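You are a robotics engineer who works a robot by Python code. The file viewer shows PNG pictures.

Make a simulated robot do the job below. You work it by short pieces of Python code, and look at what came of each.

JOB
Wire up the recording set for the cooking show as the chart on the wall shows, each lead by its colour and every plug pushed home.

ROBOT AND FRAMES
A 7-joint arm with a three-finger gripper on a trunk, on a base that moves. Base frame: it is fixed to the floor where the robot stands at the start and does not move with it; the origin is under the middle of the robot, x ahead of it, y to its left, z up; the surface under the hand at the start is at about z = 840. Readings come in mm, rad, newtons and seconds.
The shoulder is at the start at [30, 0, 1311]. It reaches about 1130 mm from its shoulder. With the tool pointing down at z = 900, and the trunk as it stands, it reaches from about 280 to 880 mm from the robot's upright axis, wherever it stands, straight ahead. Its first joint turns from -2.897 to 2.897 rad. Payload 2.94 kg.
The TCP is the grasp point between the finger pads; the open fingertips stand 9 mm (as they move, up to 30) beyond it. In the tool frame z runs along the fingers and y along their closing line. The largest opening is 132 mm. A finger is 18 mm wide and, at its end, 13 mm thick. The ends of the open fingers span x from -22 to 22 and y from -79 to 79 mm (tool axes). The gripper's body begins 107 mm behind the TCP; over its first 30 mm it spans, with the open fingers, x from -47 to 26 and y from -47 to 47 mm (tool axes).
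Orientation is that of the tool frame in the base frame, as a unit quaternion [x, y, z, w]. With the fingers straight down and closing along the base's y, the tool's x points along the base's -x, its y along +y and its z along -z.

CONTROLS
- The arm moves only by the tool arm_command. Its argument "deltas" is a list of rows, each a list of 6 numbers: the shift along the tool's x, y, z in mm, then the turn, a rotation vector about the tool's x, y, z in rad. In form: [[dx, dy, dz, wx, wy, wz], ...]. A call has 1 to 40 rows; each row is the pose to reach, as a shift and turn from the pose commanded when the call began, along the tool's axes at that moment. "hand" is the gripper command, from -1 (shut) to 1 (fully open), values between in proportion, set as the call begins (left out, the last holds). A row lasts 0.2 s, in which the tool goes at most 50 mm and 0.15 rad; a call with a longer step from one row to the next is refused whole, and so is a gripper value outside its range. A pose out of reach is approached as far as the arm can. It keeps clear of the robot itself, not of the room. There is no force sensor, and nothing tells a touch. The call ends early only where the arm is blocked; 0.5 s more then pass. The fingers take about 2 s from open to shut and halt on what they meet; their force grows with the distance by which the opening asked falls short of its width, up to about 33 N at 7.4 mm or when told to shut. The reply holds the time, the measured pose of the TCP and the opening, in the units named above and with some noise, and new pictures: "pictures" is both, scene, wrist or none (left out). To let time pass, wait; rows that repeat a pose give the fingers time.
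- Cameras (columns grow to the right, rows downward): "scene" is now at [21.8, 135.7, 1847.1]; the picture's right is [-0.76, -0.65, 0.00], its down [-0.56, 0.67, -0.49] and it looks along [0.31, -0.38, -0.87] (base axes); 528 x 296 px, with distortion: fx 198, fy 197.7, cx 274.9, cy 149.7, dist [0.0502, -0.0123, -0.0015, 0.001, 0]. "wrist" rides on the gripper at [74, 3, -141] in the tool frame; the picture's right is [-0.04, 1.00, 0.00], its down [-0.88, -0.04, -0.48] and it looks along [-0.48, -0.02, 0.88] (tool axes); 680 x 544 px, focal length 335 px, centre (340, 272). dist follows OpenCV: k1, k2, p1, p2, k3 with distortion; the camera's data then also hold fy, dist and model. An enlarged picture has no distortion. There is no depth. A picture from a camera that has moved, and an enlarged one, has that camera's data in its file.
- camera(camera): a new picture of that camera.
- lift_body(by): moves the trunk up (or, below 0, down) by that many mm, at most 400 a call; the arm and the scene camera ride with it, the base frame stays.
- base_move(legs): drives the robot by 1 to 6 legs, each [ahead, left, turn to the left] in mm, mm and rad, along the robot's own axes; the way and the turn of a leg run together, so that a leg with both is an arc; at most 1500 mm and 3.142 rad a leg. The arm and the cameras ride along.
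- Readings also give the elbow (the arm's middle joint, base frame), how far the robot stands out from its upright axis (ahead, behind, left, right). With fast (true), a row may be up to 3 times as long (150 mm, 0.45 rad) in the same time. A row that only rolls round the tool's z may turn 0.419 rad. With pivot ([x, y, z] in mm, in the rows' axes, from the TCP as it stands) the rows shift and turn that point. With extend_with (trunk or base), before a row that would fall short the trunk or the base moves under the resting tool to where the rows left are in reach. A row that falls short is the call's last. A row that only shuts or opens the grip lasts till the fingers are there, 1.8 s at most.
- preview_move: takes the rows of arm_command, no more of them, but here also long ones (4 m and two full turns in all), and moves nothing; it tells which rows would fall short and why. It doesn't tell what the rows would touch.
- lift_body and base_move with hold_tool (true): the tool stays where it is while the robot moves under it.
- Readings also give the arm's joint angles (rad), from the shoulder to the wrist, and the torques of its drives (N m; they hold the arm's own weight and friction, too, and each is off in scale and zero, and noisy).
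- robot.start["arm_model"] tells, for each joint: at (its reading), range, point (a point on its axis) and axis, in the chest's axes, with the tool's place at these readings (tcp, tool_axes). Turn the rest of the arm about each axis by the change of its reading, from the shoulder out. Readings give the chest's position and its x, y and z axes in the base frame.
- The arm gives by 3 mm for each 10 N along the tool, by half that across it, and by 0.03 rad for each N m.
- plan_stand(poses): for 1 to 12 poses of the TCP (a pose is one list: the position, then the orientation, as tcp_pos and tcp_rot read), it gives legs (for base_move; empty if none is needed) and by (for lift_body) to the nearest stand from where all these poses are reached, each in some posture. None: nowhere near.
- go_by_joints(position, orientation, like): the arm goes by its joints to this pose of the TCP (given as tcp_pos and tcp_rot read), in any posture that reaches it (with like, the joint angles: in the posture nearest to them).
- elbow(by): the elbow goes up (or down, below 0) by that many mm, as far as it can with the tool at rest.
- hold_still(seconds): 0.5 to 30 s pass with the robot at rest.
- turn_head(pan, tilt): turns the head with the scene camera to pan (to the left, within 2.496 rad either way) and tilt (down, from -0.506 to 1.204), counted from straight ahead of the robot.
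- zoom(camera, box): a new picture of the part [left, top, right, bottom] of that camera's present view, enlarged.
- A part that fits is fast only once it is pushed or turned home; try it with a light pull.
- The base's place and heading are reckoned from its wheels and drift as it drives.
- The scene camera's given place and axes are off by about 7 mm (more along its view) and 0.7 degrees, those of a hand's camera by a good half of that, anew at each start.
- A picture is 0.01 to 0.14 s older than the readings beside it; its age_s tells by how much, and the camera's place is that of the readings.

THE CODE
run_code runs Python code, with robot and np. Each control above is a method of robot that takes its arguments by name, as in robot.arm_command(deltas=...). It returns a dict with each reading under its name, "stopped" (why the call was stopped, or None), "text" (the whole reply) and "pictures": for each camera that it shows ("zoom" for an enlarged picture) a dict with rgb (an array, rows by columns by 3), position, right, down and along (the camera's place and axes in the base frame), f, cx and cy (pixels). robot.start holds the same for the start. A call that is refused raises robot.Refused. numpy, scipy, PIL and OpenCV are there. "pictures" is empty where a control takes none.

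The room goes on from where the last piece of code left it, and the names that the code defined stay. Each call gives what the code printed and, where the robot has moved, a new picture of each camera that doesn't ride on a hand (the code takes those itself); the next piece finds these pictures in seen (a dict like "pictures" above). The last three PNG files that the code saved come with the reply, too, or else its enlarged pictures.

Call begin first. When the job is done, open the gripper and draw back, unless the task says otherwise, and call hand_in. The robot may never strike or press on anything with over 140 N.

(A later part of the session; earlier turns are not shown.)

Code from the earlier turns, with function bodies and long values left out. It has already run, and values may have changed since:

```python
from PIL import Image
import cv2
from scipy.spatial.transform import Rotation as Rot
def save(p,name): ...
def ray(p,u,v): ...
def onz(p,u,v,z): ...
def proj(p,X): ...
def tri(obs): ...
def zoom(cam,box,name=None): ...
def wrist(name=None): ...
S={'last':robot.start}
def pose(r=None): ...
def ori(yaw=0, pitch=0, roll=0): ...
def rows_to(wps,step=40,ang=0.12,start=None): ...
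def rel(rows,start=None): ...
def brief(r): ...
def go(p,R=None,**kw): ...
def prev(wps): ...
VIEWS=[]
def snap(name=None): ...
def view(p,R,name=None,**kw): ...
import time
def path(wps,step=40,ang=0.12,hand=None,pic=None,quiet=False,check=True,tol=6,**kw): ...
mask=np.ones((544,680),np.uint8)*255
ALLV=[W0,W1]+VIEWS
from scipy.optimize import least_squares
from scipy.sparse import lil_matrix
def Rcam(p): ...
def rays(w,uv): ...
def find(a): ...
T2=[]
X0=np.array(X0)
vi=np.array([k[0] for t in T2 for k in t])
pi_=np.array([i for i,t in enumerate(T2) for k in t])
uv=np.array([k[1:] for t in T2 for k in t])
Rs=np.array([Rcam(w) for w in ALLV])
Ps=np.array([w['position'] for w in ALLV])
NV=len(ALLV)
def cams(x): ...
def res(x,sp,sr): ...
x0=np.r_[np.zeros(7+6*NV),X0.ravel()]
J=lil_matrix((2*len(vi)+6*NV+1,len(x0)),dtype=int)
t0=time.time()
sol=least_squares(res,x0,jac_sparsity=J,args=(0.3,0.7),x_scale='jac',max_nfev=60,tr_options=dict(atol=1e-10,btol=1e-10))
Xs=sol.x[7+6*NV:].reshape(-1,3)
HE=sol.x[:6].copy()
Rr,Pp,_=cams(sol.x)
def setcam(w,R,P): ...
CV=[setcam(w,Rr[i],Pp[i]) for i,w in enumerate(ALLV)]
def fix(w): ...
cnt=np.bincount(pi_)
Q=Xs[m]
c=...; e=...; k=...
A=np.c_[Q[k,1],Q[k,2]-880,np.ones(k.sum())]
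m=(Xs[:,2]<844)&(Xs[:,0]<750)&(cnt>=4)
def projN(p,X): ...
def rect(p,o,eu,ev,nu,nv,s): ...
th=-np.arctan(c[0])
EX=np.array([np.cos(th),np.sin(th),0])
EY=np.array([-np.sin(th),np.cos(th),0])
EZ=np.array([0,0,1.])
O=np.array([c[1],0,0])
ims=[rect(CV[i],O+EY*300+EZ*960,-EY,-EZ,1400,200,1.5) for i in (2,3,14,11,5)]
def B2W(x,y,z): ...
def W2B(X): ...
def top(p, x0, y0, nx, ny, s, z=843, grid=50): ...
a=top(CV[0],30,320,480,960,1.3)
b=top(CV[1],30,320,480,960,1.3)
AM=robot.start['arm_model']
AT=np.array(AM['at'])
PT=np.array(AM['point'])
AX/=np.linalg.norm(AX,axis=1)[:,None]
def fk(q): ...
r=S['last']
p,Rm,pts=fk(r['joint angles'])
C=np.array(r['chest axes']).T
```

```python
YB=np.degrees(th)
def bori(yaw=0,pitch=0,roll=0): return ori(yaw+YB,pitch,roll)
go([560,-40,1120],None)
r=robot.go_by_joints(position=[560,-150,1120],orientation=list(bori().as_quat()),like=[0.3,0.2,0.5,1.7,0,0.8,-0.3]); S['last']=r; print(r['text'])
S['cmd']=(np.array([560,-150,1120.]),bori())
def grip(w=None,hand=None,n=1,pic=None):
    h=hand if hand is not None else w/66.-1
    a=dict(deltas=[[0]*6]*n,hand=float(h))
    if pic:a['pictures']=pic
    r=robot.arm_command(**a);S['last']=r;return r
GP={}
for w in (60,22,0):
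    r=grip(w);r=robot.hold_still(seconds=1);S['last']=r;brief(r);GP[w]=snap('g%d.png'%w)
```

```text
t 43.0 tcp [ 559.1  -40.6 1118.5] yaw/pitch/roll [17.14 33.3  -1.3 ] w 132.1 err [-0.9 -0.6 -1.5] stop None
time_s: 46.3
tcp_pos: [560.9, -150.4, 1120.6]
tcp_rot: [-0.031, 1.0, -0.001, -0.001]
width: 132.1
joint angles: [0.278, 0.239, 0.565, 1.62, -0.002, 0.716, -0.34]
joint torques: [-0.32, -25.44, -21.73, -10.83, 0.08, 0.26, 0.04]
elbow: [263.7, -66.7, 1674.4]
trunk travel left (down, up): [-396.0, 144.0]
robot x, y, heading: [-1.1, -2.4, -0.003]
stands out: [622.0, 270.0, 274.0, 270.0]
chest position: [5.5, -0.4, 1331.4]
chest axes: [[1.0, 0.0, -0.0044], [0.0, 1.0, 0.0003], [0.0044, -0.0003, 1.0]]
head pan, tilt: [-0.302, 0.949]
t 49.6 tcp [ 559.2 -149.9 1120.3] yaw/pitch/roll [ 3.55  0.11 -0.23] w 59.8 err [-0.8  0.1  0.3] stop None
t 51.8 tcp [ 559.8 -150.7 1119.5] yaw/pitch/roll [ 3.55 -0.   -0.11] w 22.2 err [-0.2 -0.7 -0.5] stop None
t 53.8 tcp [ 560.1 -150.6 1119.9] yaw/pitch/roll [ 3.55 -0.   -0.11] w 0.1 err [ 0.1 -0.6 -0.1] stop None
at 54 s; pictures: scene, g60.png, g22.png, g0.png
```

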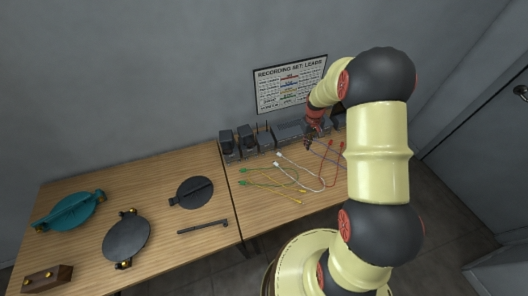

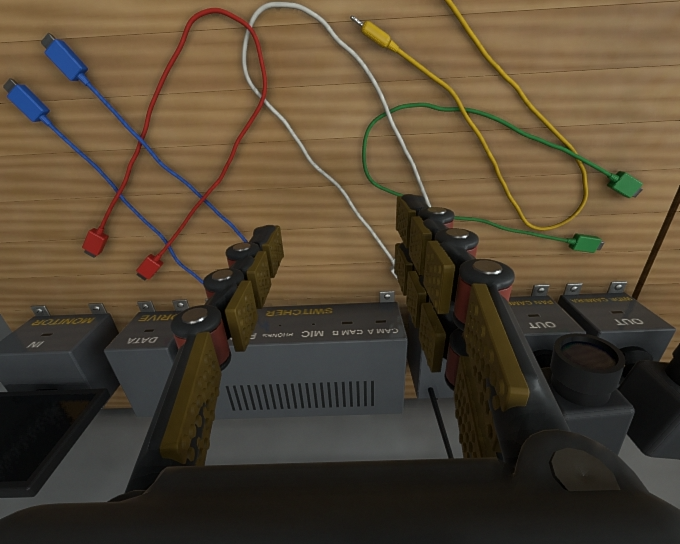

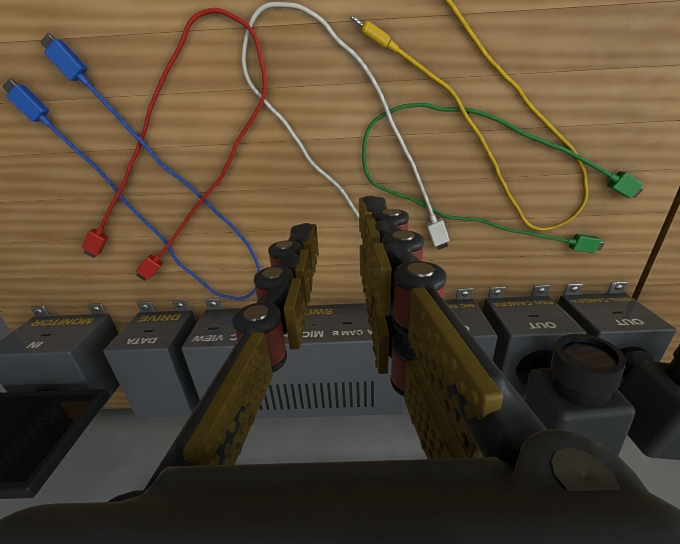

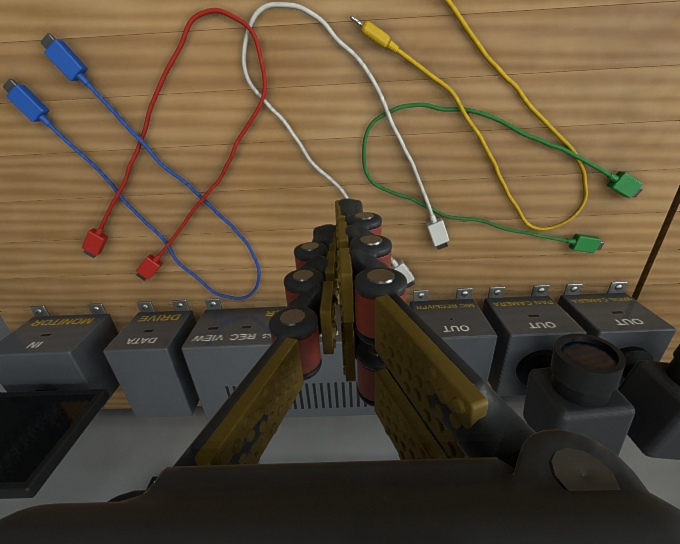

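```python
r=grip(22);r=robot.hold_still(seconds=1);S['last']=r;brief(r)
ZG=zoom('wrist',[280,185,405,285],'z1.png')
# nominal camera in tool frame
pp=np.mean([w['tcp'][1].inv().apply(w['position']-w['tcp'][0]) for w in VIEWS],0)
RR=Rot.from_matrix([w['tcp'][1].inv().as_matrix()@Rcam(w) for w in VIEWS]).mean().as_matrix()
print(pp,RR)
CT_P=pp+RR@HE[:3];CT_R=RR@Rot.from_rotvec(HE[3:]*1e-3).as_matrix();print(CT_P,CT_R)
def intool(w): return setcam(w,CT_R,CT_P)
print({k:v for k,v in ZG.items() if k!='rgb'})
r=robot.camera(camera='scene');ps=r['pictures']['scene'];print({k:v for k,v in ps.items() if k!='rgb'})
Zs=zoom('scene',[270,105,358,160],'z2.png')
a=CV[1]['rgb'][290:450,290:490];b=CV[2]['rgb'][290:450,300:500]
Image.fromarray(np.hstack([cv2.resize(a,None,fx=3,fy=3,interpolation=cv2.INTER_CUBIC),cv2.resize(b,None,fx=3,fy=3,interpolation=cv2.INTER_CUBIC)])).point(lambda v:min(255,v*2)).save('z3.png')
```

```text
t 55.8 tcp [ 559.7 -150.3 1119.7] yaw/pitch/roll [ 3.55 -0.12 -0.23] w 21.9 err [-0.3 -0.3 -0.3] stop None
[  74.781    3.842 -141.58 ] [[-0.044 -0.879 -0.476]
 [ 0.999 -0.038 -0.021]
 [ 0.    -0.476  0.879]]
[  69.047    4.27  -138.78 ] [[-0.046 -0.879 -0.475]
 [ 0.999 -0.041 -0.021]
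 [-0.001 -0.475  0.88 ]]
{'position': array([ 485.5, -149.3, 1260.4]), 'right': array([-0.019,  1.   , -0.002]), 'down': array([0.88 , 0.018, 0.474]), 'along': array([ 0.474,  0.007, -0.88 ]), 'f': 1822.5, 'cx': 326.4, 'cy': 473.3, 'age_s': 0.094}
{'position': array([  52.5,  166.6, 1876.4]), 'right': array([-0.297, -0.955,  0.001]), 'down': array([-0.779,  0.242, -0.578]), 'along': array([ 0.552, -0.173, -0.816]), 'f': 198.0, 'cx': 274.9, 'cy': 149.7, 'fy': 197.7, 'dist': array([ 0.05 , -0.012, -0.002,  0.001,  0.   ]), 'model': 'radial', 'age_s': 0.103}
at 56 s; pictures: scene, z1.png, z2.png, z3.png
```

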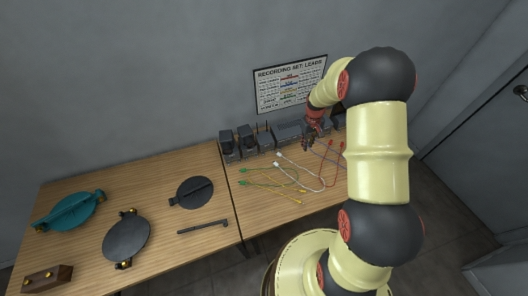

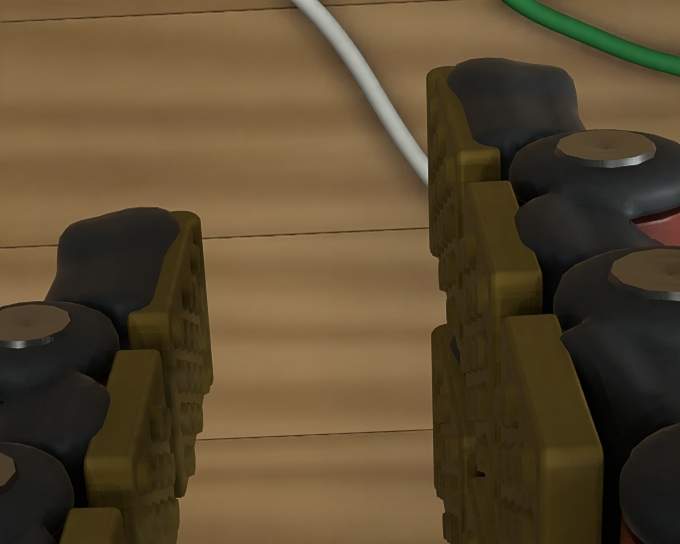

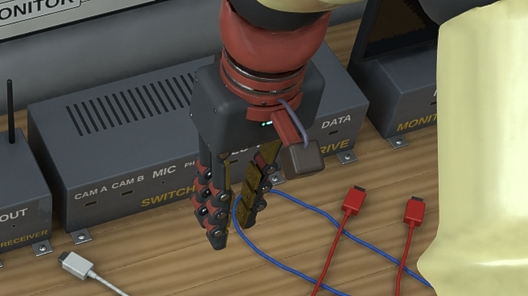

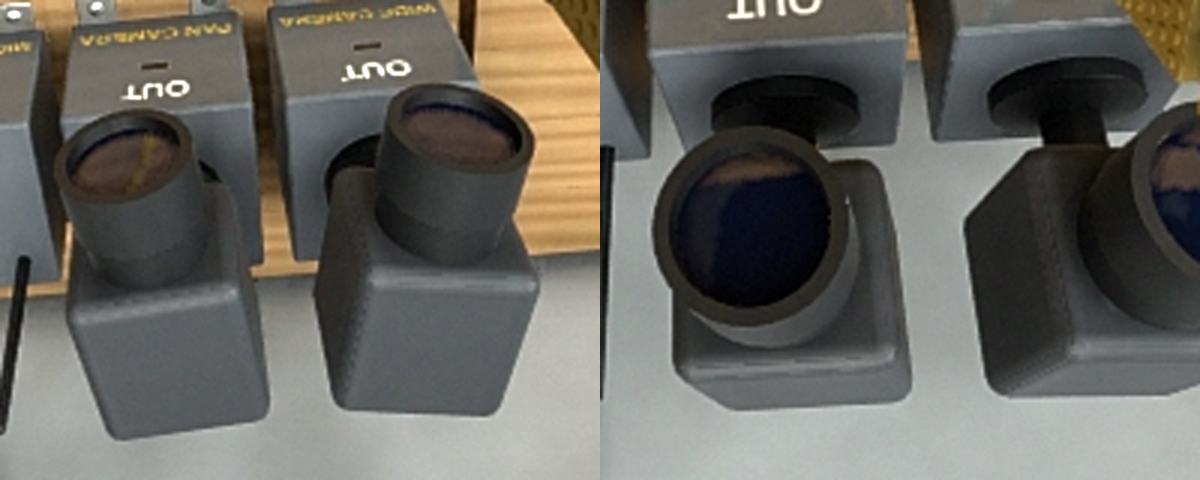

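```python
def onplane(p,u,v,n,d):
    o,r_=ray(p,u,v);n=np.array(n,float);return o+r_*(d-o@n)/(r_@n)
T=intool(ZG)
for u,v,x in [(197,212,9),(212,390,-9),(430,70,22),(431,252,4),(434,327,-4),(434,502,-22)]: print(x,onplane(T,u,v,[1,0,0],x),onplane(T,u,v,[0,0,1],29))
X,e=tri([(CV[1],331.3,342.3),(CV[2],350.6,365)]);print('pan lens',W2B(X),e)
print('wide lens',W2B(onz(CV[1],290+458/3,290+127/3,X[2])))
X,e=tri([(CV[1],290+(75+245)/6,290+(322+292)/6),(CV[2],300+(80+292)/6,290+(372+358)/6)]);print('pan body top front',W2B(X),e)
X,e=tri([(CV[0],200,387),(CV[11],306,310)]);print('monitor screen low corner',W2B(X),e)
X,e=tri([(CV[0],167,461),(CV[11],308,440)]);print('monitor screen top corner',W2B(X),e)
r=grip(hand=0.5)
```

```text
9 [  9.    -10.639  25.966] [  7.894 -10.914  29.   ]
-9 [ -9.    -10.483  24.197] [-11.3   -10.917  29.   ]
22 [22.    11.775 24.961] [20.839 11.96  29.   ]
4 [ 4.    11.56  25.676] [ 2.685 11.707 29.   ]
-4 [-4.    11.717 25.946] [-5.354 11.855 29.   ]
-22 [-22.     11.222  22.824] [-25.48   11.488  29.   ]
pan lens [ -34.252  106.057 1002.672] [0.08, 0.08]
wide lens [ -34.341  240.587 1002.672]
pan body top front [  20.414  113.113 1031.94 ] [1.59, 1.59]
monitor screen low corner [  53.836 -451.259  946.058] [0.03, 0.03]
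monitor screen top corner [  57.191 -451.946 1072.705] [1.05, 1.05]
at 57 s; pictures: scene
```

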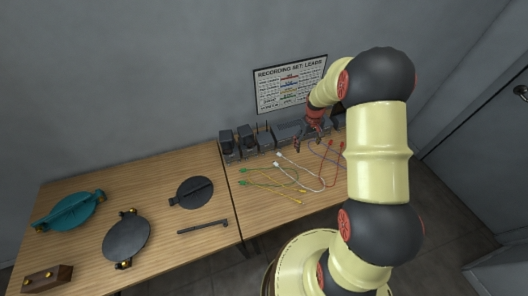

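```python
grip(hand=1)
def bgo(x,y,z,yaw=0,pitch=0,roll=0,**kw): return go(B2W(x,y,z),bori(yaw,pitch,roll),**kw)
def zat(w,X,half=57,name=None):
    u,v=proj(w,X);hh=half*0.8
    u=min(max(u,half),680-half);v=min(max(v,hh),544-hh)
    return zoom('wrist',[round(u-half),round(v-hh),round(u-half)+2*half,round(v-hh)+round(2*hh)],name)
bgo(-70,-60,960,0,10);robot.hold_still(seconds=0.5)
A1=snap('w.png');A1a=zat(fix(A1),B2W(-45,-55,850),60,'z1.png');A1b=zat(fix(A1),B2W(0,-113,891),60,'z2.png')
```

```text
t 60.4 tcp [693.1 -63.1 959.3] yaw/pitch/roll [3.58 9.99 0.15] w 131.7 err [-0.271  1.42  -0.7  ] stop None
at 61 s; pictures: scene, w.png, z1.png, z2.png
```

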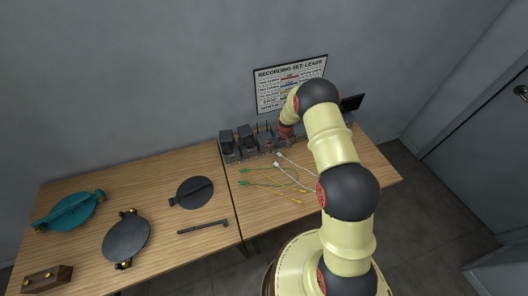

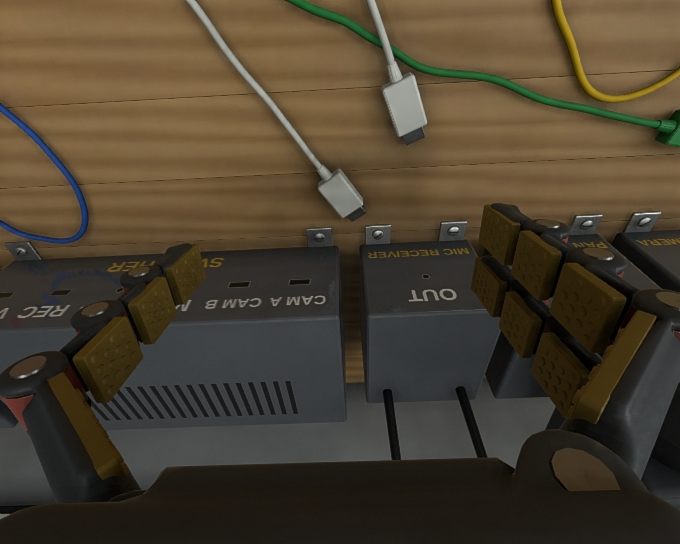

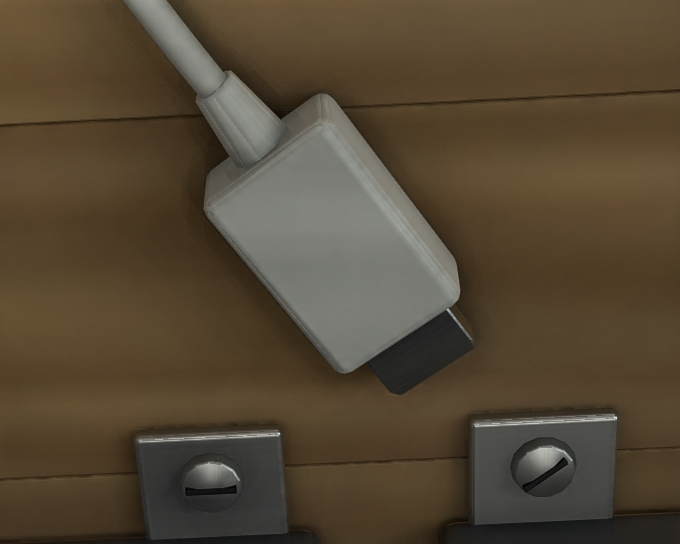

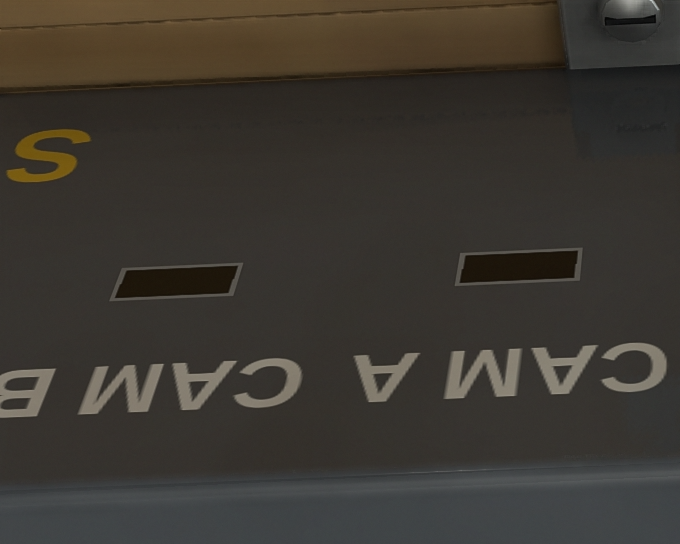

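```python
bgo(-60,-130,950,0,22);robot.hold_still(seconds=0.5)
A2=snap();A2a=zat(fix(A2),B2W(-45,-55,850),60,'z1.png');A2b=zat(fix(A2),B2W(0,-113,891),60,'z2.png')
bgo(-70,-60,960,0,10)
bgo(-20,-70,1000,0,-8);robot.hold_still(seconds=0.5)
A3=snap();A3a=zat(fix(A3),B2W(-45,-55,850),60,'z3.png')
bgo(-90,-70,1000,0,5)
```

```text
t 61.8 tcp [ 707.2 -133.7  949.9] yaw/pitch/roll [ 3.98 22.04  0.04] w 131.7 err [-0.802  0.001 -0.1  ] stop None
t 63.4 tcp [694.2 -65.6 959.6] yaw/pitch/roll [ 3.91 10.1  -0.  ] w 131.7 err [ 0.829 -1.08  -0.4  ] stop None
t 64.4 tcp [ 742.6  -71.8 1000.4] yaw/pitch/roll [ 4.01 -7.91  0.16] w 131.7 err [-1.325 -0.625  0.4  ] stop None
t 65.8 tcp [676.6 -75.7 999.5] yaw/pitch/roll [ 4.01  5.05 -0.06] w 131.7 err [ 2.52   0.128 -0.5  ] stop None
at 66 s; pictures: scene, z1.png, z2.png, z3.png
```

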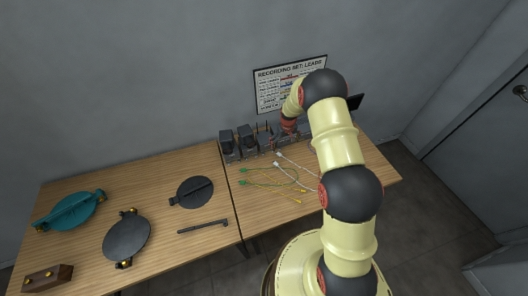

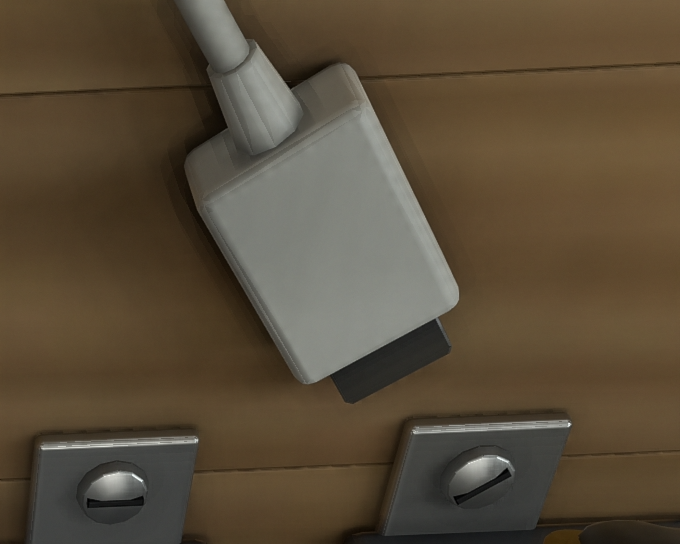

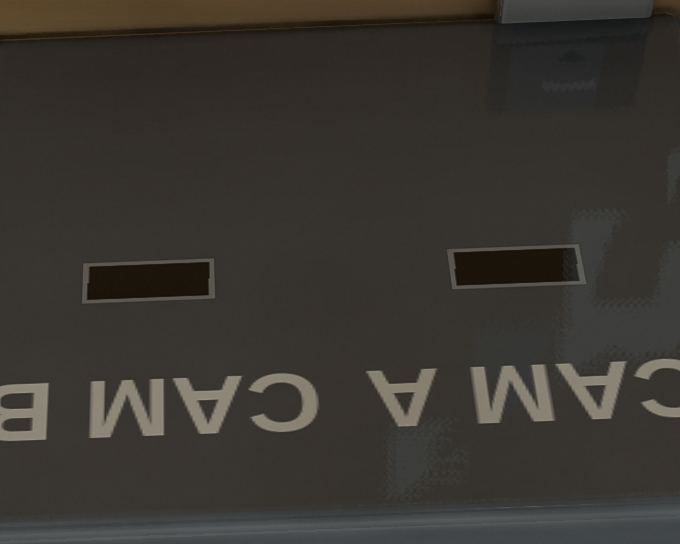

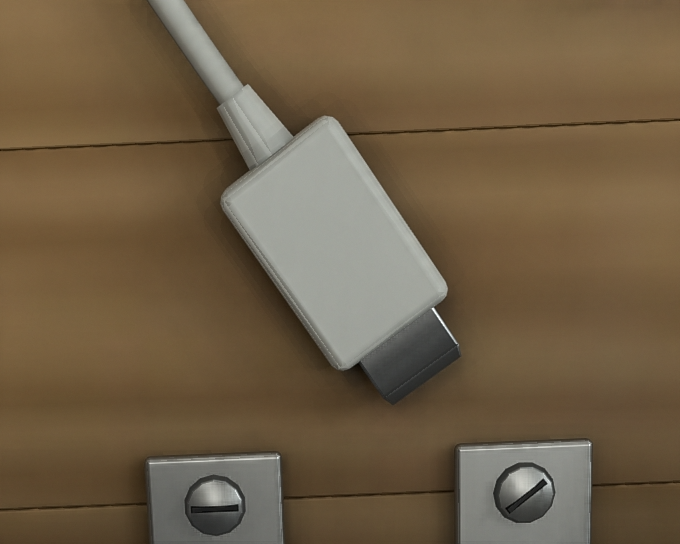

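```python
MB=np.array([EX,EY,EZ])
def bcam(w,fixed=False):
    c=dict(w) if fixed else fix(w)
    c['position']=W2B(c['position'])
    for k in('right','down','along'): c[k]=MB@c[k]
    return c
a1,a2,a3=bcam(A1a),bcam(A2a),bcam(A3a)
P={}
for n_,q in dict(s1=[(211,491),(115,503),(215,509)],s2=[(546,473),(483,487),(526,496)],tl=[(400,395),(350,404),(392,405)],tr=[(475,347),(452,350),(461,355)],
   fl=[(343,374),(307,385),(344,371)],fr=[(460,300),(459,303),(447,296)],rl=[(205,211),(203,205),(226,203)],rr=[(326,121),(361,103),(325,122)]).items():
    X,e=tri([(c,*u) for c,u in zip((a1,a2,a3),q)]);P[n_]=X;print(n_,X,e)
X,e=tri([(a1,323,93),(a2,347,63)]);print('rr low',X,e)
for a,b in [('tl','tr'),('fl','fr'),('rl','rr'),('fl','rl'),('fr','rr')]:print(a,b,np.linalg.norm(P[a]-P[b]))
print((P['tl']+P['tr']-P['fl']-P['fr'])/2)
b1,b2=bcam(A1b),bcam(A2b)
for c,L in ((b1,[(121,268),(243,263),(234,295),(110,301),(460,253),(583,248),(581,280),(455,286)]),(b2,[(83,263),(214,258),(215,298),(82,303),(447,249),(579,244),(586,284),(452,289)])):
    print(np.array([onplane(c,*u,[1,0,0],0) for u in L]))
im=np.vstack([rect(c,[0,-75,900],[0,-1,0],[0,0,-1],1200,280,15) for c in (b1,b2)])
Image.fromarray(np.clip(im*2.2,0,255).astype(np.uint8)).save('r.png')
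# table line
for c,u in ((a1,(100,119)),(a1,(600,94)),(a2,(100,90)),(a2,(600,67)),(a3,(100,145)),(a3,(600,123))): print(onz(c,*u,843),onz(c,*u,840))
```

```text
s1 [ -8.929 -76.437 845.501] [0.78, 1.08, 0.52]
s2 [ -9.079 -26.825 845.499] [0.94, 0.99, 0.41]
tl [-24.242 -48.054 846.559] [0.83, 1.07, 0.51]
tr [-31.578 -37.191 846.739] [0.64, 0.65, 0.36]
fl [-30.346 -55.723 850.658] [0.54, 0.97, 0.51]
fr [-40.796 -39.562 850.364] [0.71, 0.7, 0.39]
rl [-55.475 -72.601 850.442] [0.34, 0.84, 0.55]
rr [-66.213 -56.735 849.112] [0.92, 0.59, 0.57]
rr low [-65.759 -56.255 839.098] [0.42, 0.42]
tl tr 13.109166897491459
fl fr 19.247379240200406
rl rr 19.205027237097664
fl rl 30.271312106439844
fr rr 30.700643392512642
[ 7.661  5.02  -3.862]
[[   0.    -143.867  887.112]
 [   0.    -127.267  887.204]
 [   0.    -127.167  893.783]
 [   0.    -143.651  893.89 ]
 [   0.     -97.893  887.13 ]
 [   0.     -81.288  887.231]
 [   0.     -81.183  893.849]
 [   0.     -97.827  893.938]]
[[   0.    -145.818  887.682]
 [   0.    -129.237  887.723]
 [   0.    -129.258  894.534]
 [   0.    -145.788  894.491]
 [   0.     -99.873  887.777]
 [   0.     -83.312  887.824]
 [   0.     -83.429  894.643]
 [   0.     -99.933  894.594]]
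[-65.739 -85.463 843.   ] [-64.55  -85.855 840.   ]
[-65.689 -19.991 843.   ] [-64.498 -19.569 840.   ]
[-65.521 -85.291 843.   ] [-63.961 -84.699 840.   ]
[-65.422 -28.669 843.   ] [-63.86  -27.267 840.   ]
[-64.606 -90.866 843.   ] [-64.556 -91.112 840.   ]
[-64.536 -16.058 843.   ] [-64.485 -15.56  840.   ]
at 66 s; pictures: r.png
```

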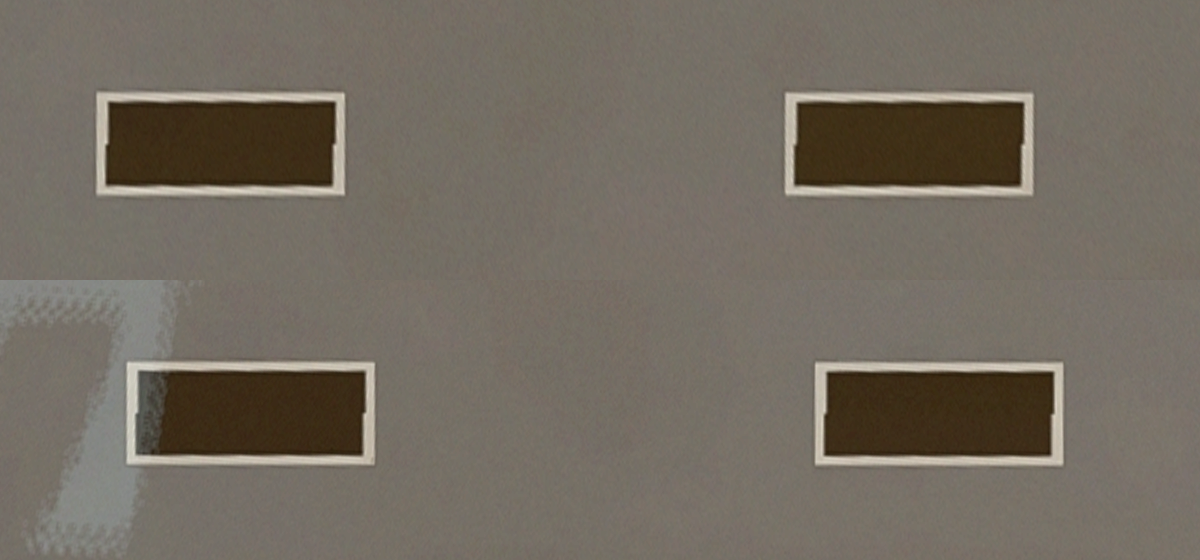

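```python
MS=3.0;MY0=300;MZ0=935;MW=int(940*MS);MH=int(95*MS)
def gray(rgb): return cv2.cvtColor(rgb,cv2.COLOR_RGB2GRAY).astype(np.float32)
def rectg(c,img,y0,z0,nu,nv,s,interp=cv2.INTER_CUBIC):
    d=dict(c);d['rgb']=img;U,V=np.meshgrid(np.arange(nu)/s,np.arange(nv)/s)
    X=np.stack([0*U,y0-U,z0-V],-1);m=projN(c,X).astype(np.float32)
    front=((X-c['position'])@c['along'])>20;m[~front]=-99
    return cv2.remap(img,m[...,0],m[...,1],interp),X
acc=np.zeros((MH,MW));wsum=np.zeros((MH,MW))
mk=cv2.erode(mask,np.ones((7,7),np.uint8),borderValue=0).astype(np.float32)/255
for w in CV[2:]:
    c=bcam(w,True);g,X=rectg(c,gray(c['rgb']),MY0,MZ0,MW,MH,MS);m,_=rectg(c,mk,MY0,MZ0,MW,MH,MS,cv2.INTER_LINEAR)
    q=X-c['position'];d=np.linalg.norm(q,axis=-1);cs=q[...,0]/d
    m=cv2.GaussianBlur(cv2.erode(m,np.ones((9,9),np.uint8)),(0,0),3)
    wt=m**2*(300*cs/d)**6
    acc+=g*wt;wsum+=wt
MOS=(acc/(wsum+1e-12)).astype(np.float32)
Image.fromarray(np.clip(np.vstack([MOS[:,:MW//2],MOS[:,MW//2:]])*1.8,0,255).astype(np.uint8)).save('r.png')
```

```text
at 66 s; pictures: r.png
```

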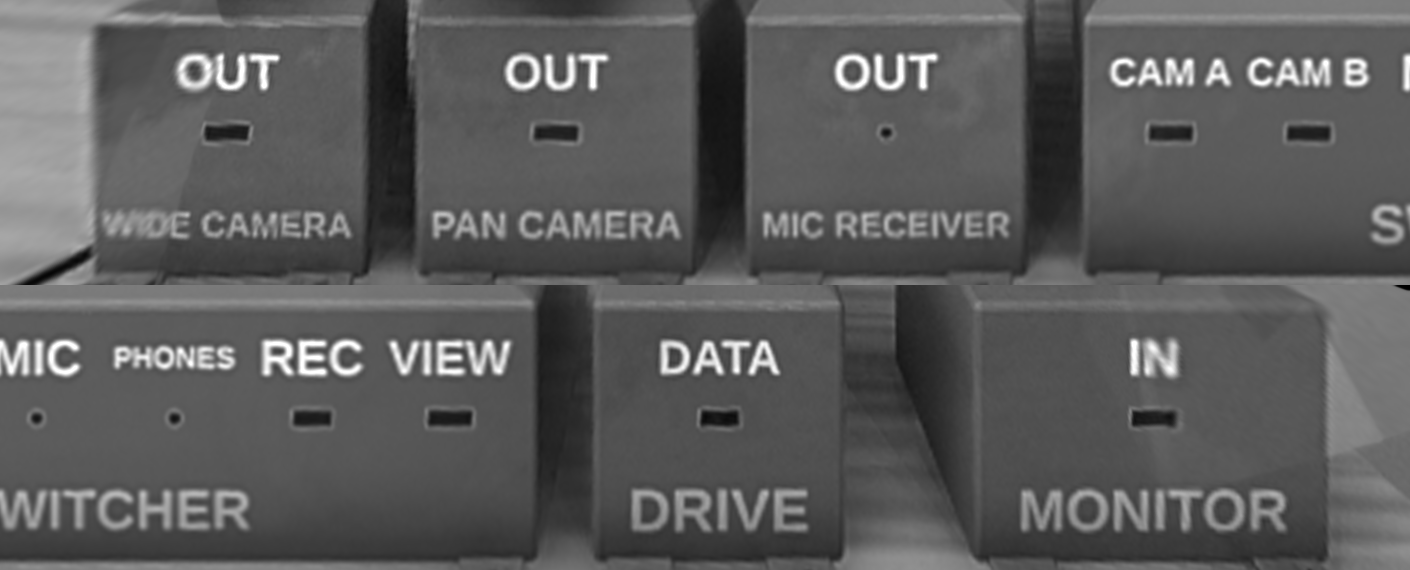

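```python
def hp(g,s=1.0): return cv2.GaussianBlur(g,(0,0),s)-cv2.GaussianBlur(g,(0,0),7)
SOCK=dict(WIDE=224.3,PAN=114.7,RX=4.7,CAMA=-90.3,CAMB=-136.3,MIC=-182.3,PHONES=-228.3,REC=-274.3,VIEW=-320.3,DRIVE=-409.7,MON=-554.7)
PATCH=[(y,890.7,11 if k not in('RX','MIC','PHONES') else 5,5.5) for k,y in SOCK.items()]
def words(u0,u1,z):
    n=max(1,int(round((u1-u0)/MS/17)));e=np.linspace(u0,u1,n+1)
    for a,b in zip(e[:-1],e[1:]):PATCH.append((MY0-(a+b)/2/MS,z,(b-a)/2/MS+1.5,8.5))
for u0,u1 in[(176,279),(505,608),(835,938),(1110,1231),(1247,1370),(1400,1490),(1523,1646),(1672,1773),(1799,1921),(2069,2189),(2538,2590)]:words(u0,u1,910.7)
for u0,u1 in[(106,352),(431,681),(762,1010),(1370,1660),(2040,2218),(2429,2697)]:words(u0,u1,860)
def peak(cc):
    _,mx,_,(i,j)=cv2.minMaxLoc(cc)
    if i in(0,cc.shape[1]-1) or j in(0,cc.shape[0]-1):return None
    f=lambda a,b,c_:0.5*(a-c_)/(a-2*b+c_)
    return mx,i+f(*cc[j,i-1:i+2]),j+f(*cc[j-1:j+2,i])
def movecam(c,x):
    d=dict(c);R=Rot.from_rotvec(np.array(x[3:6])*1e-3).as_matrix();d['position']=c['position']+x[:3]
    for k in('right','down','along'):d[k]=R@c[k]
    return d
def matchp(c,sr,thr=0.85):
    H=hp(MOS);g,X=rectg(c,gray(c['rgb']),MY0,MZ0,MW,MH,MS);ok,_=rectg(c,np.ones(c['rgb'].shape[:2],np.float32),MY0,MZ0,MW,MH,MS,cv2.INTER_LINEAR)
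    G=cv2.copyMakeBorder(hp(g),90,90,90,90,cv2.BORDER_CONSTANT,value=0);out=[];s=int(sr*MS)
    for y,z,hy,hz in PATCH:
        u=int(round((MY0-y)*MS));v=int(round((MZ0-z)*MS));a=int(hy*MS);b=int(hz*MS)
        if ok[v-b:v+b+1,u-a:u+a+1].min()<1:continue
        pk=peak(cv2.matchTemplate(G[90+v-b-s:90+v+b+1+s,90+u-a-s:90+u+a+1+s],H[v-b:v+b+1,u-a:u+a+1],cv2.TM_CCOEFF_NORMED))
        if pk and pk[0]>thr:
            Xm=np.array([0,MY0-u/MS,MZ0-v/MS]);Xo=Xm-np.array([0,pk[1]-s,pk[2]-s])/MS
            out.append((Xm,projN(c,Xo),pk[0]))
    return out
def locate(c0,sp=2.0,srot=2.5,sr=6,verbose=True,thr=0.85):
    x=np.zeros(6)
    for it in range(3):
        m=matchp(movecam(c0,x),sr if it==0 else 3,thr)
        if len(m)<3:
            if verbose:print('locate: only',len(m),'patches')
            return None,None
        X=np.array([a[0] for a in m]);U=np.array([a[1] for a in m])
        def f(x):
            e=(projN(movecam(c0,x),X)-U)/(0.15*c0['f']/335)
            if True:e=e/np.sqrt(np.sqrt(1+(e**2).sum(1,keepdims=True)/4))
            return np.r_[e.ravel(),x[:3]/sp,x[3:]/srot]
        s=least_squares(f,x);x=s.x
    sd=np.sqrt(np.diag(np.linalg.inv(s.jac.T@s.jac)))
    if verbose:print('locate n',len(m),'d',x.round(2),'sd',sd.round(2),'rms',np.sqrt(np.median((projN(movecam(c0,x),X)-U)**2)).round(3))
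    return movecam(c0,x),x
for w in (A1,A2,A3,VIEWS[1],VIEWS[9]):
    c,x=locate(bcam(w))
def samecam(z,c):
    d=dict(z);d['cx']=z['cx']-0.5;d['cy']=z['cy']-0.5
    for k in('position','right','down','along'):d[k]=c[k]
    return d
c1,c2,c3=[locate(bcam(w),verbose=False)[0] for w in(A1,A2,A3)]
for c,L in ((samecam(A1b,c1),[(121,268),(243,263),(234,295),(110,301),(460,253),(583,248),(581,280),(455,286)]),(samecam(A2b,c2),[(83,263),(214,258),(215,298),(82,303),(447,249),(579,244),(586,284),(452,289)])):
    q=np.array([onplane(c,u-.5,v-.5,[1,0,0],0) for u,v in L]);print(q[:4].mean(0),q[4:].mean(0))
aa=[samecam(z,c) for z,c in zip((A1a,A2a,A3a),(c1,c2,c3))]
for n_,q in dict(s1=[(211,491),(115,503),(215,509)],tl=[(400,395),(350,404),(392,405)],tr=[(475,347),(452,350),(461,355)],
   fl=[(343,374),(307,385),(344,371)],fr=[(460,300),(459,303),(447,296)],rl=[(205,211),(203,205),(226,203)],rr=[(326,121),(361,103),(325,122)]).items():
    print(n_,*tri([(c,*u) for c,u in zip(aa,q)]))
for c,u in ((aa[0],(100,119)),(aa[1],(100,90)),(aa[2],(100,145))): print(onz(c,*u,843),onz(c,*u,840))
```

```text
locate n 21 d [-0.36 -0.16  0.56 -0.97 -0.09 -0.82] sd [0.27 0.12 0.21 0.31 1.31 0.31] rms 0.05
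locate n 23 d [-0.46  1.15  0.03  0.53  0.16  1.27] sd [0.23 0.11 0.22 0.28 1.28 0.3 ] rms 0.039
locate n 4 d [-0.65  0.11  1.59 -0.08 -0.97  1.  ] sd [0.57 0.6  0.32 2.24 2.32 1.25] rms 0.027
locate n 38 d [-0.21  0.77  0.33 -0.46 -0.65  0.2 ] sd [0.32 0.11 0.51 0.17 1.5  0.21] rms 0.019
locate n 29 d [-0.42 -0.13  0.71  0.3  -0.17  1.1 ] sd [0.33 0.2  0.43 0.33 1.5  0.42] rms 0.02
[   0.    -136.271  890.544] [  0.    -90.189 890.586]
[   0.    -136.158  890.582] [  0.    -90.122 890.656]
s1 [ -9.687 -76.126 846.614] [0.01, 0.02, 0.02]
tl [-25.029 -47.82  847.731] [0.07, 0.07, 0.03]
tr [-32.378 -36.996 847.953] [0.14, 0.31, 0.17]
fl [-31.148 -55.483 851.879] [0.21, 0.03, 0.18]
fr [-41.606 -39.38  851.632] [0.08, 0.24, 0.19]
rl [-56.306 -72.348 851.919] [0.32, 0.12, 0.24]
rr [-67.04  -56.556 850.658] [0.28, 0.34, 0.62]
[-65.87  -86.015 843.   ] [-64.68  -86.411 840.   ]
[-66.046 -83.883 843.   ] [-64.487 -83.287 840.   ]
[-64.909 -90.902 843.   ] [-64.855 -91.149 840.   ]
at 66 s; pictures: none, as the robot has not moved
```

```python
def meanpose(n=4):
    ps=[];qs=[]
    for i in range(n):
        r=robot.hold_still(seconds=0.5);S['last']=r;ps.append(r['tcp_pos']);qs.append(r['tcp_rot'])
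    return np.mean(ps,0),Rot.from_quat(qs).mean()
def resync(): S['cmd']=meanpose()
def reframe(n=4,sr=14):
    # update the bench frame (x,y,yaw) from sight after a base move
    global O,EX,EY,MB,YB
    ds=[]
    for i in range(n):
        S['last']=robot.hold_still(seconds=0.5);c0=bcam(snap());c,x=locate(c0,sp=20,srot=10,sr=sr,verbose=(i==0));ds.append(x)
    x=np.mean(ds,0);print('mean corr',x)
    Pw=B2W(*c0['position']);YB=YB-np.degrees(x[5]*1e-3);t=np.radians(YB)
    EX=np.array([np.cos(t),np.sin(t),0]);EY=np.array([-np.sin(t),np.cos(t),0]);MB=np.array([EX,EY,EZ])
    pb=c0['position']+x[:3];O=Pw-EX*pb[0]-EY*pb[1];O[2]=0;print('O',O,'YB',YB)
bgo(-170,-70,1020,0,20)
r=robot.base_move(legs=[[0,-200,0]]);S['last']=r;print(r['text']);resync()
reframe()
w=snap('w.png')
```

```text
t 67.6 tcp [ 593.   -81.4 1020.3] yaw/pitch/roll [ 4.   19.95  0.23] w 131.7 err [-1.257 -0.255  0.3  ] stop None
time_s: 69.8
tcp_pos: [593.5, -281.5, 1019.5]
tcp_rot: [-0.034, 0.984, 0.007, 0.173]
width: 131.7
joint angles: [0.187, 0.204, 0.822, 1.665, 0.682, 0.138, -0.918]
joint torques: [-0.54, -23.71, -20.9, -8.77, 0.34, -0.16, 0.06]
elbow: [284.0, -244.3, 1628.9]
trunk travel left (down, up): [-393.0, 147.0]
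robot x, y, heading: [-0.3, -200.9, -0.001]
stands out: [613.0, 270.0, 273.0, 270.0]
chest position: [5.0, -200.4, 1328.5]
chest axes: [[1.0, 0.0013, -0.0044], [-0.0013, 1.0, 0.0005], [0.0044, -0.0005, 1.0]]
head pan, tilt: [-0.302, 0.949]
locate n 31 d [ 0.09 -1.74  0.61  0.62  0.75 -0.67] sd [0.53 0.14 0.6  0.24 2.07 0.27] rms 0.025
mean corr [ 0.074 -1.737  0.594  0.648  0.698 -0.674]
O [758.847   1.915   0.   ] YB 3.849982813412752
at 74 s; pictures: scene, w.png
```

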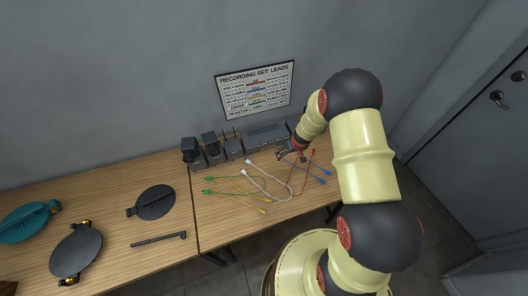

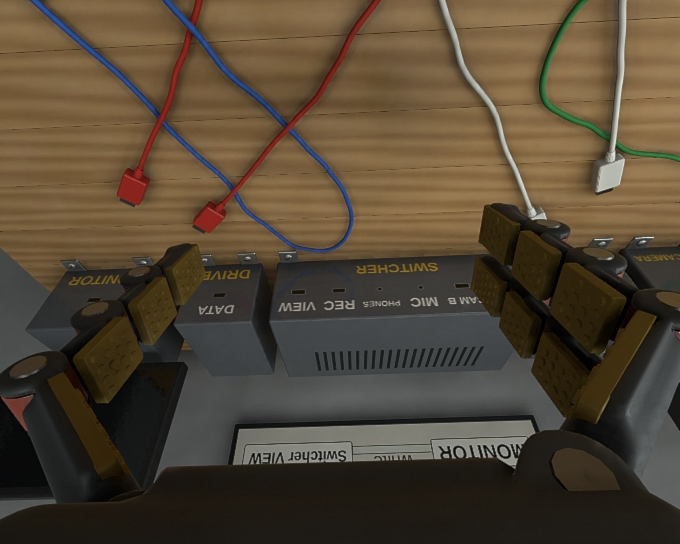

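```python
bgo(-200,-300,1060,0,0)
r=robot.lift_body(by=-280,hold_tool=True);S['last']=r;print(r['text'])
resync()
bgo(-200,-300,1060,0,0)
r=robot.turn_head(pan=-0.25,tilt=0.8)
print(S['last']['joint angles'])
w=snap('w.png');c=bcam(w)
```

```text
t 75.7 tcp [ 580.7 -311.1 1059.9] yaw/pitch/roll [ 3.67 -0.11  0.12] w 131.7 err [ 1.258 -0.263 -0.1  ] stop None
time_s: 80.2
tcp_pos: [578.8, -312.0, 1059.0]
tcp_rot: [-0.032, 0.999, 0.002, -0.001]
width: 131.7
joint angles: [0.209, 0.22, 0.124, 1.656, 0.003, 1.138, -0.272]
joint torques: [-0.44, -23.87, -20.42, -13.64, 0.17, 0.18, 0.0]
elbow: [187.5, -232.4, 1464.8]
trunk travel left (down, up): [-113.0, 427.0]
robot x, y, heading: [-0.2, -200.7, -0.001]
stands out: [634.0, 270.0, 274.0, 270.0]
chest position: [5.8, -198.4, 1049.3]
chest axes: [[1.0, 0.0014, -0.0042], [-0.0014, 1.0, -0.0001], [0.0042, 0.0001, 1.0]]
head pan, tilt: [-0.302, 0.949]
t 83.1 tcp [ 579.5 -311.4 1059.7] yaw/pitch/roll [ 4.13  0.34 -0.13] w 131.7 err [ 0.058 -0.563 -0.3  ] stop None
[0.206, 0.216, 0.126, 1.66, 0.002, 1.127, -0.278]
at 84 s; pictures: scene, w.png
```

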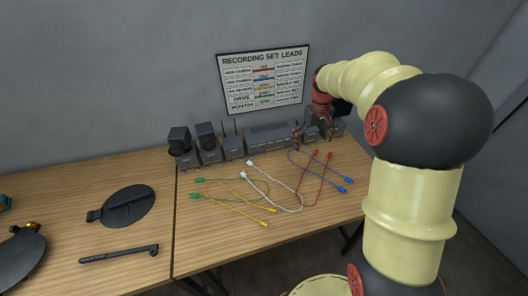

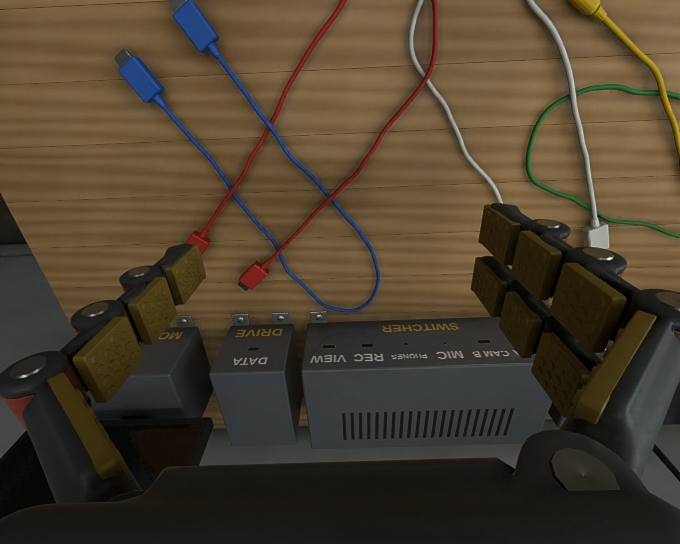

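```python
Z=zoom('wrist',[165,100,365,300],'z1.png')
bgo(-330,-200,1040,0,0)
w=snap('w.png');c=bcam(w)
u,v=proj(c,[-310,-220,845]);Z=zoom('wrist',[u-80,v-64,u+80,v+64],'z2.png')
```

```text
t 85.8 tcp [ 443.6 -221.1 1038.8] yaw/pitch/roll [ 4.01  0.23 -0.12] w 131.7 err [ 0.579 -1.309 -1.2  ] stop None
at 86 s; pictures: scene, z1.png, w.png, z2.png
```

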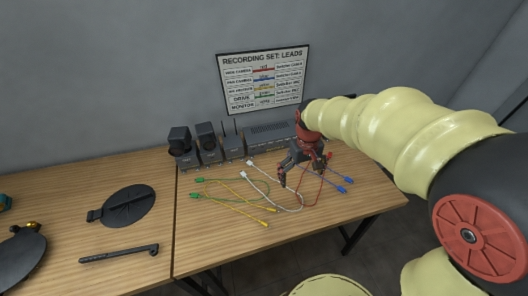

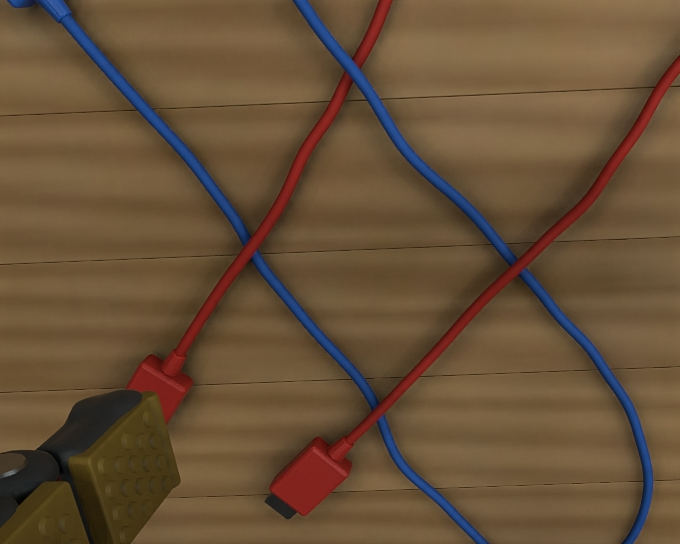

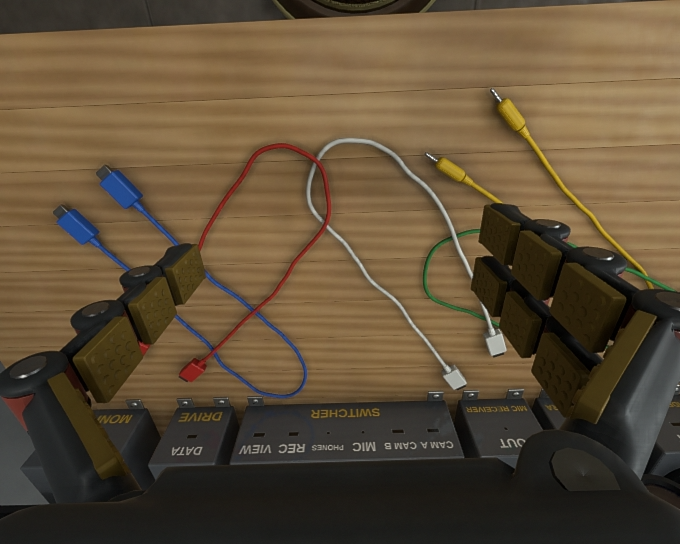

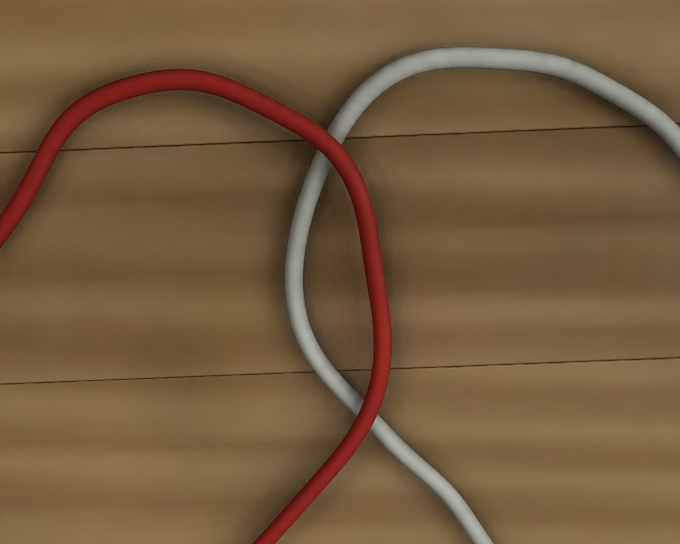

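```python
from scipy.ndimage import map_coordinates
ZT=840.6;ZS=890.6
def boxes(D): # D: L,W,H,l,w,h ; origin = centre of body's front face
    return [(np.array([-D[0]/2,0,0]),np.array([D[0],D[1],D[2]])/2,1.2),(np.array([D[3]/2-2,0,0]),np.array([D[3]+4,D[4],D[5]])/2,0.3)]
def hits(o,X,cen,half):
    d=X-o;t1=(cen-half-o)/d;t2=(cen+half-o)/d
    tn=np.minimum(t1,t2).max(1);tf=np.maximum(t1,t2).min(1);return (tn<tf)&(tn<0.995)
def sil(o,D,spec=None):
    # o: camera in plug frame. returns points, tangent directions, spec
    B=boxes(D);mk=spec is None
    if mk:
        spec=[]
        for bi,(cen,half,r) in enumerate(B):
            for ax in range(3):
                a,b=[k for k in range(3) if k!=ax]
                for sa in(-1,1):
                    for sb in(-1,1):
                        if (sa*(o[a]-cen[a])>half[a]-r)==(sb*(o[b]-cen[b])>half[b]-r):continue
                        n=max(2,int((2*half[ax]-2*r-1)/0.8))
                        for t in np.linspace(-1,1,n):spec.append((bi,ax,a,b,sa,sb,t))
        spec=np.array(spec)
    n=len(spec);I=np.arange(n);bi,ax,a,b=spec[:,:4].astype(int).T
    cen=np.array([x[0] for x in B])[bi];half=np.array([x[1] for x in B])[bi];r=np.array([x[2] for x in B])[bi]
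    X=cen.copy();X[I,ax]+=spec[:,6]*(half[I,ax]-r-0.7);X[I,a]+=spec[:,4]*(half[I,a]-r);X[I,b]+=spec[:,5]*(half[I,b]-r)
    T=np.zeros((n,3));T[I,ax]=1;out=np.zeros((n,3));out[I,a]=spec[:,4];out[I,b]=spec[:,5]
    N=np.cross(T,X-o);N/=np.linalg.norm(N,axis=1)[:,None];N*=np.sign((N*out).sum(1))[:,None]
    X=X+N*r[:,None]
    if mk:
        ok=np.ones(n,bool)
        ok&=~((bi==1)&((X[:,0]<0.5)|hits(o,X,B[0][0],B[0][1]+0.4)))
        ok&=~((bi==0)&hits(o,X,B[1][0],B[1][1]+0.3))
        ok&=~((bi==0)&(X[:,0]<-D[0]+2)&(np.abs(X[:,1])<6))
        return X[ok],T[ok],N[ok],spec[ok]
    return X,T,N,spec
def edges(c,uv,nr,R):
    if 'sm' not in c: c['sm']=cv2.GaussianBlur(c['rgb'].astype(np.float32),(0,0),0.9)
    s=np.arange(-R-1,R+1.01,0.5);P=uv[:,None,:]+nr[:,None,:]*s[None,:,None]
    V=np.stack([map_coordinates(c['sm'][...,k],[P[...,1],P[...,0]],order=1,mode='nearest') for k in range(3)],-1)
    G=np.linalg.norm(V[:,2:]-V[:,:-2],axis=-1);s=s[1:-1]
    j=np.argmax((G*(1-0.3*(s/R)**2))[:,1:-1],1)+1;I=np.arange(len(j))
    a,b,d=G[I,j-1],G[I,j],G[I,j+1];off=np.clip(0.5*(a-d)/np.minimum(a-2*b+d,-1e-6),-1,1)
    return s[j]+off*0.5,b
def fitplug(cs,pos,R,D,free,prior=None,Rs=(10,6,3,2),occ=None,fitD=False,gmin=2.5):
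    # free: indexes of [x,y,z,rx,ry,rz] (rotation about the plug's own axes); prior: sigmas
    pos0=np.array(pos,float);R0_=R;x=np.zeros(len(free)+(6 if fitD else 0))
    def un(x):
        v=np.zeros(6);v[free]=x[:len(free)];return pos0+v[:3],R0_*Rot.from_rotvec(np.radians(v[3:])),np.array(D)+(x[len(free):] if fitD else 0)
    for Rr_ in Rs:
        p,R,Dd=un(x);obs=[]
        for c in cs:
            X,T,N,spec=sil(R.inv().apply(c['position']-p),Dd);Xw=R.apply(X)+p
            ok=np.ones(len(X),bool) if occ is None else ~occ(c,Xw,X,spec)
            uv=projN(c,Xw);t=projN(c,Xw+R.apply(T)*0.1)-uv;t/=np.linalg.norm(t,axis=1)[:,None];nr=np.c_[-t[:,1],t[:,0]]
            off,g=edges(c,uv,nr,Rr_);ok&=(g>gmin)&(uv.min(1)>3)&(uv[:,0]<676)&(uv[:,1]<540)
            obs.append((c,spec[ok],(uv+nr*off[:,None])[ok],nr[ok]))
        def f(x):
            p,R,Dd=un(x);e=[]
            for c,spec,U,nr in obs:
                X=sil(R.inv().apply(c['position']-p),Dd,spec)[0];e.append(((projN(c,R.apply(X)+p)-U)*nr).sum(1))
            e=np.concatenate(e);f.e=e;e=e/np.sqrt(np.sqrt(1+(e/(0.25*Rr_))**2*4))
            return np.r_[e,x[:len(free)]/prior if prior is not None else []]
        s=least_squares(f,x);x=s.x
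    f(x);p,R,Dd=un(x)
    return p,R,Dd,dict(n=len(f.e),med=round(float(np.median(np.abs(f.e))),2),sd=np.sqrt(np.diag(np.linalg.pinv(s.jac.T@s.jac))).round(2))
def overlay(c,p,R,D,gain=1.5,col=(0,255,0),im=None):
    if im is None: im=np.clip(c['rgb']*float(gain),0,255).astype(np.uint8).copy()
    X=sil(R.inv().apply(c['position']-p),D)[0]
    for u,v in projN(c,R.apply(X)+p):cv2.circle(im,(int(round(u*8)),int(round(v*8))),8,col,-1,cv2.LINE_AA,3)
    return im
def Rz(a):return Rot.from_euler('z',a,degrees=True)
p,R,D,info=fitplug(aa,[-36.2,-47.3,846.4],Rz(33.5),[32,20,11.5,9,14,4.5],[0,1,2,3,4,5],fitD=True)
print(p,R.as_euler('xyz',degrees=True),D,info)
Image.fromarray(np.hstack([overlay(c,p,R,D)[20:440,140:520] for c in aa])).save('r.png')
```

```text
[-36.321 -47.371 847.445] [ 1.54  -1.039 33.72 ] [31.688 20.8   10.722  9.152 13.692  0.95 ] {'n': 430, 'med': 0.34, 'sd': array([0.07, 0.04, 0.14, 0.38, 0.46, 0.08, 0.09, 0.05, 0.17, 0.09, 0.1 , 0.47])}
at 86 s; pictures: r.png
```

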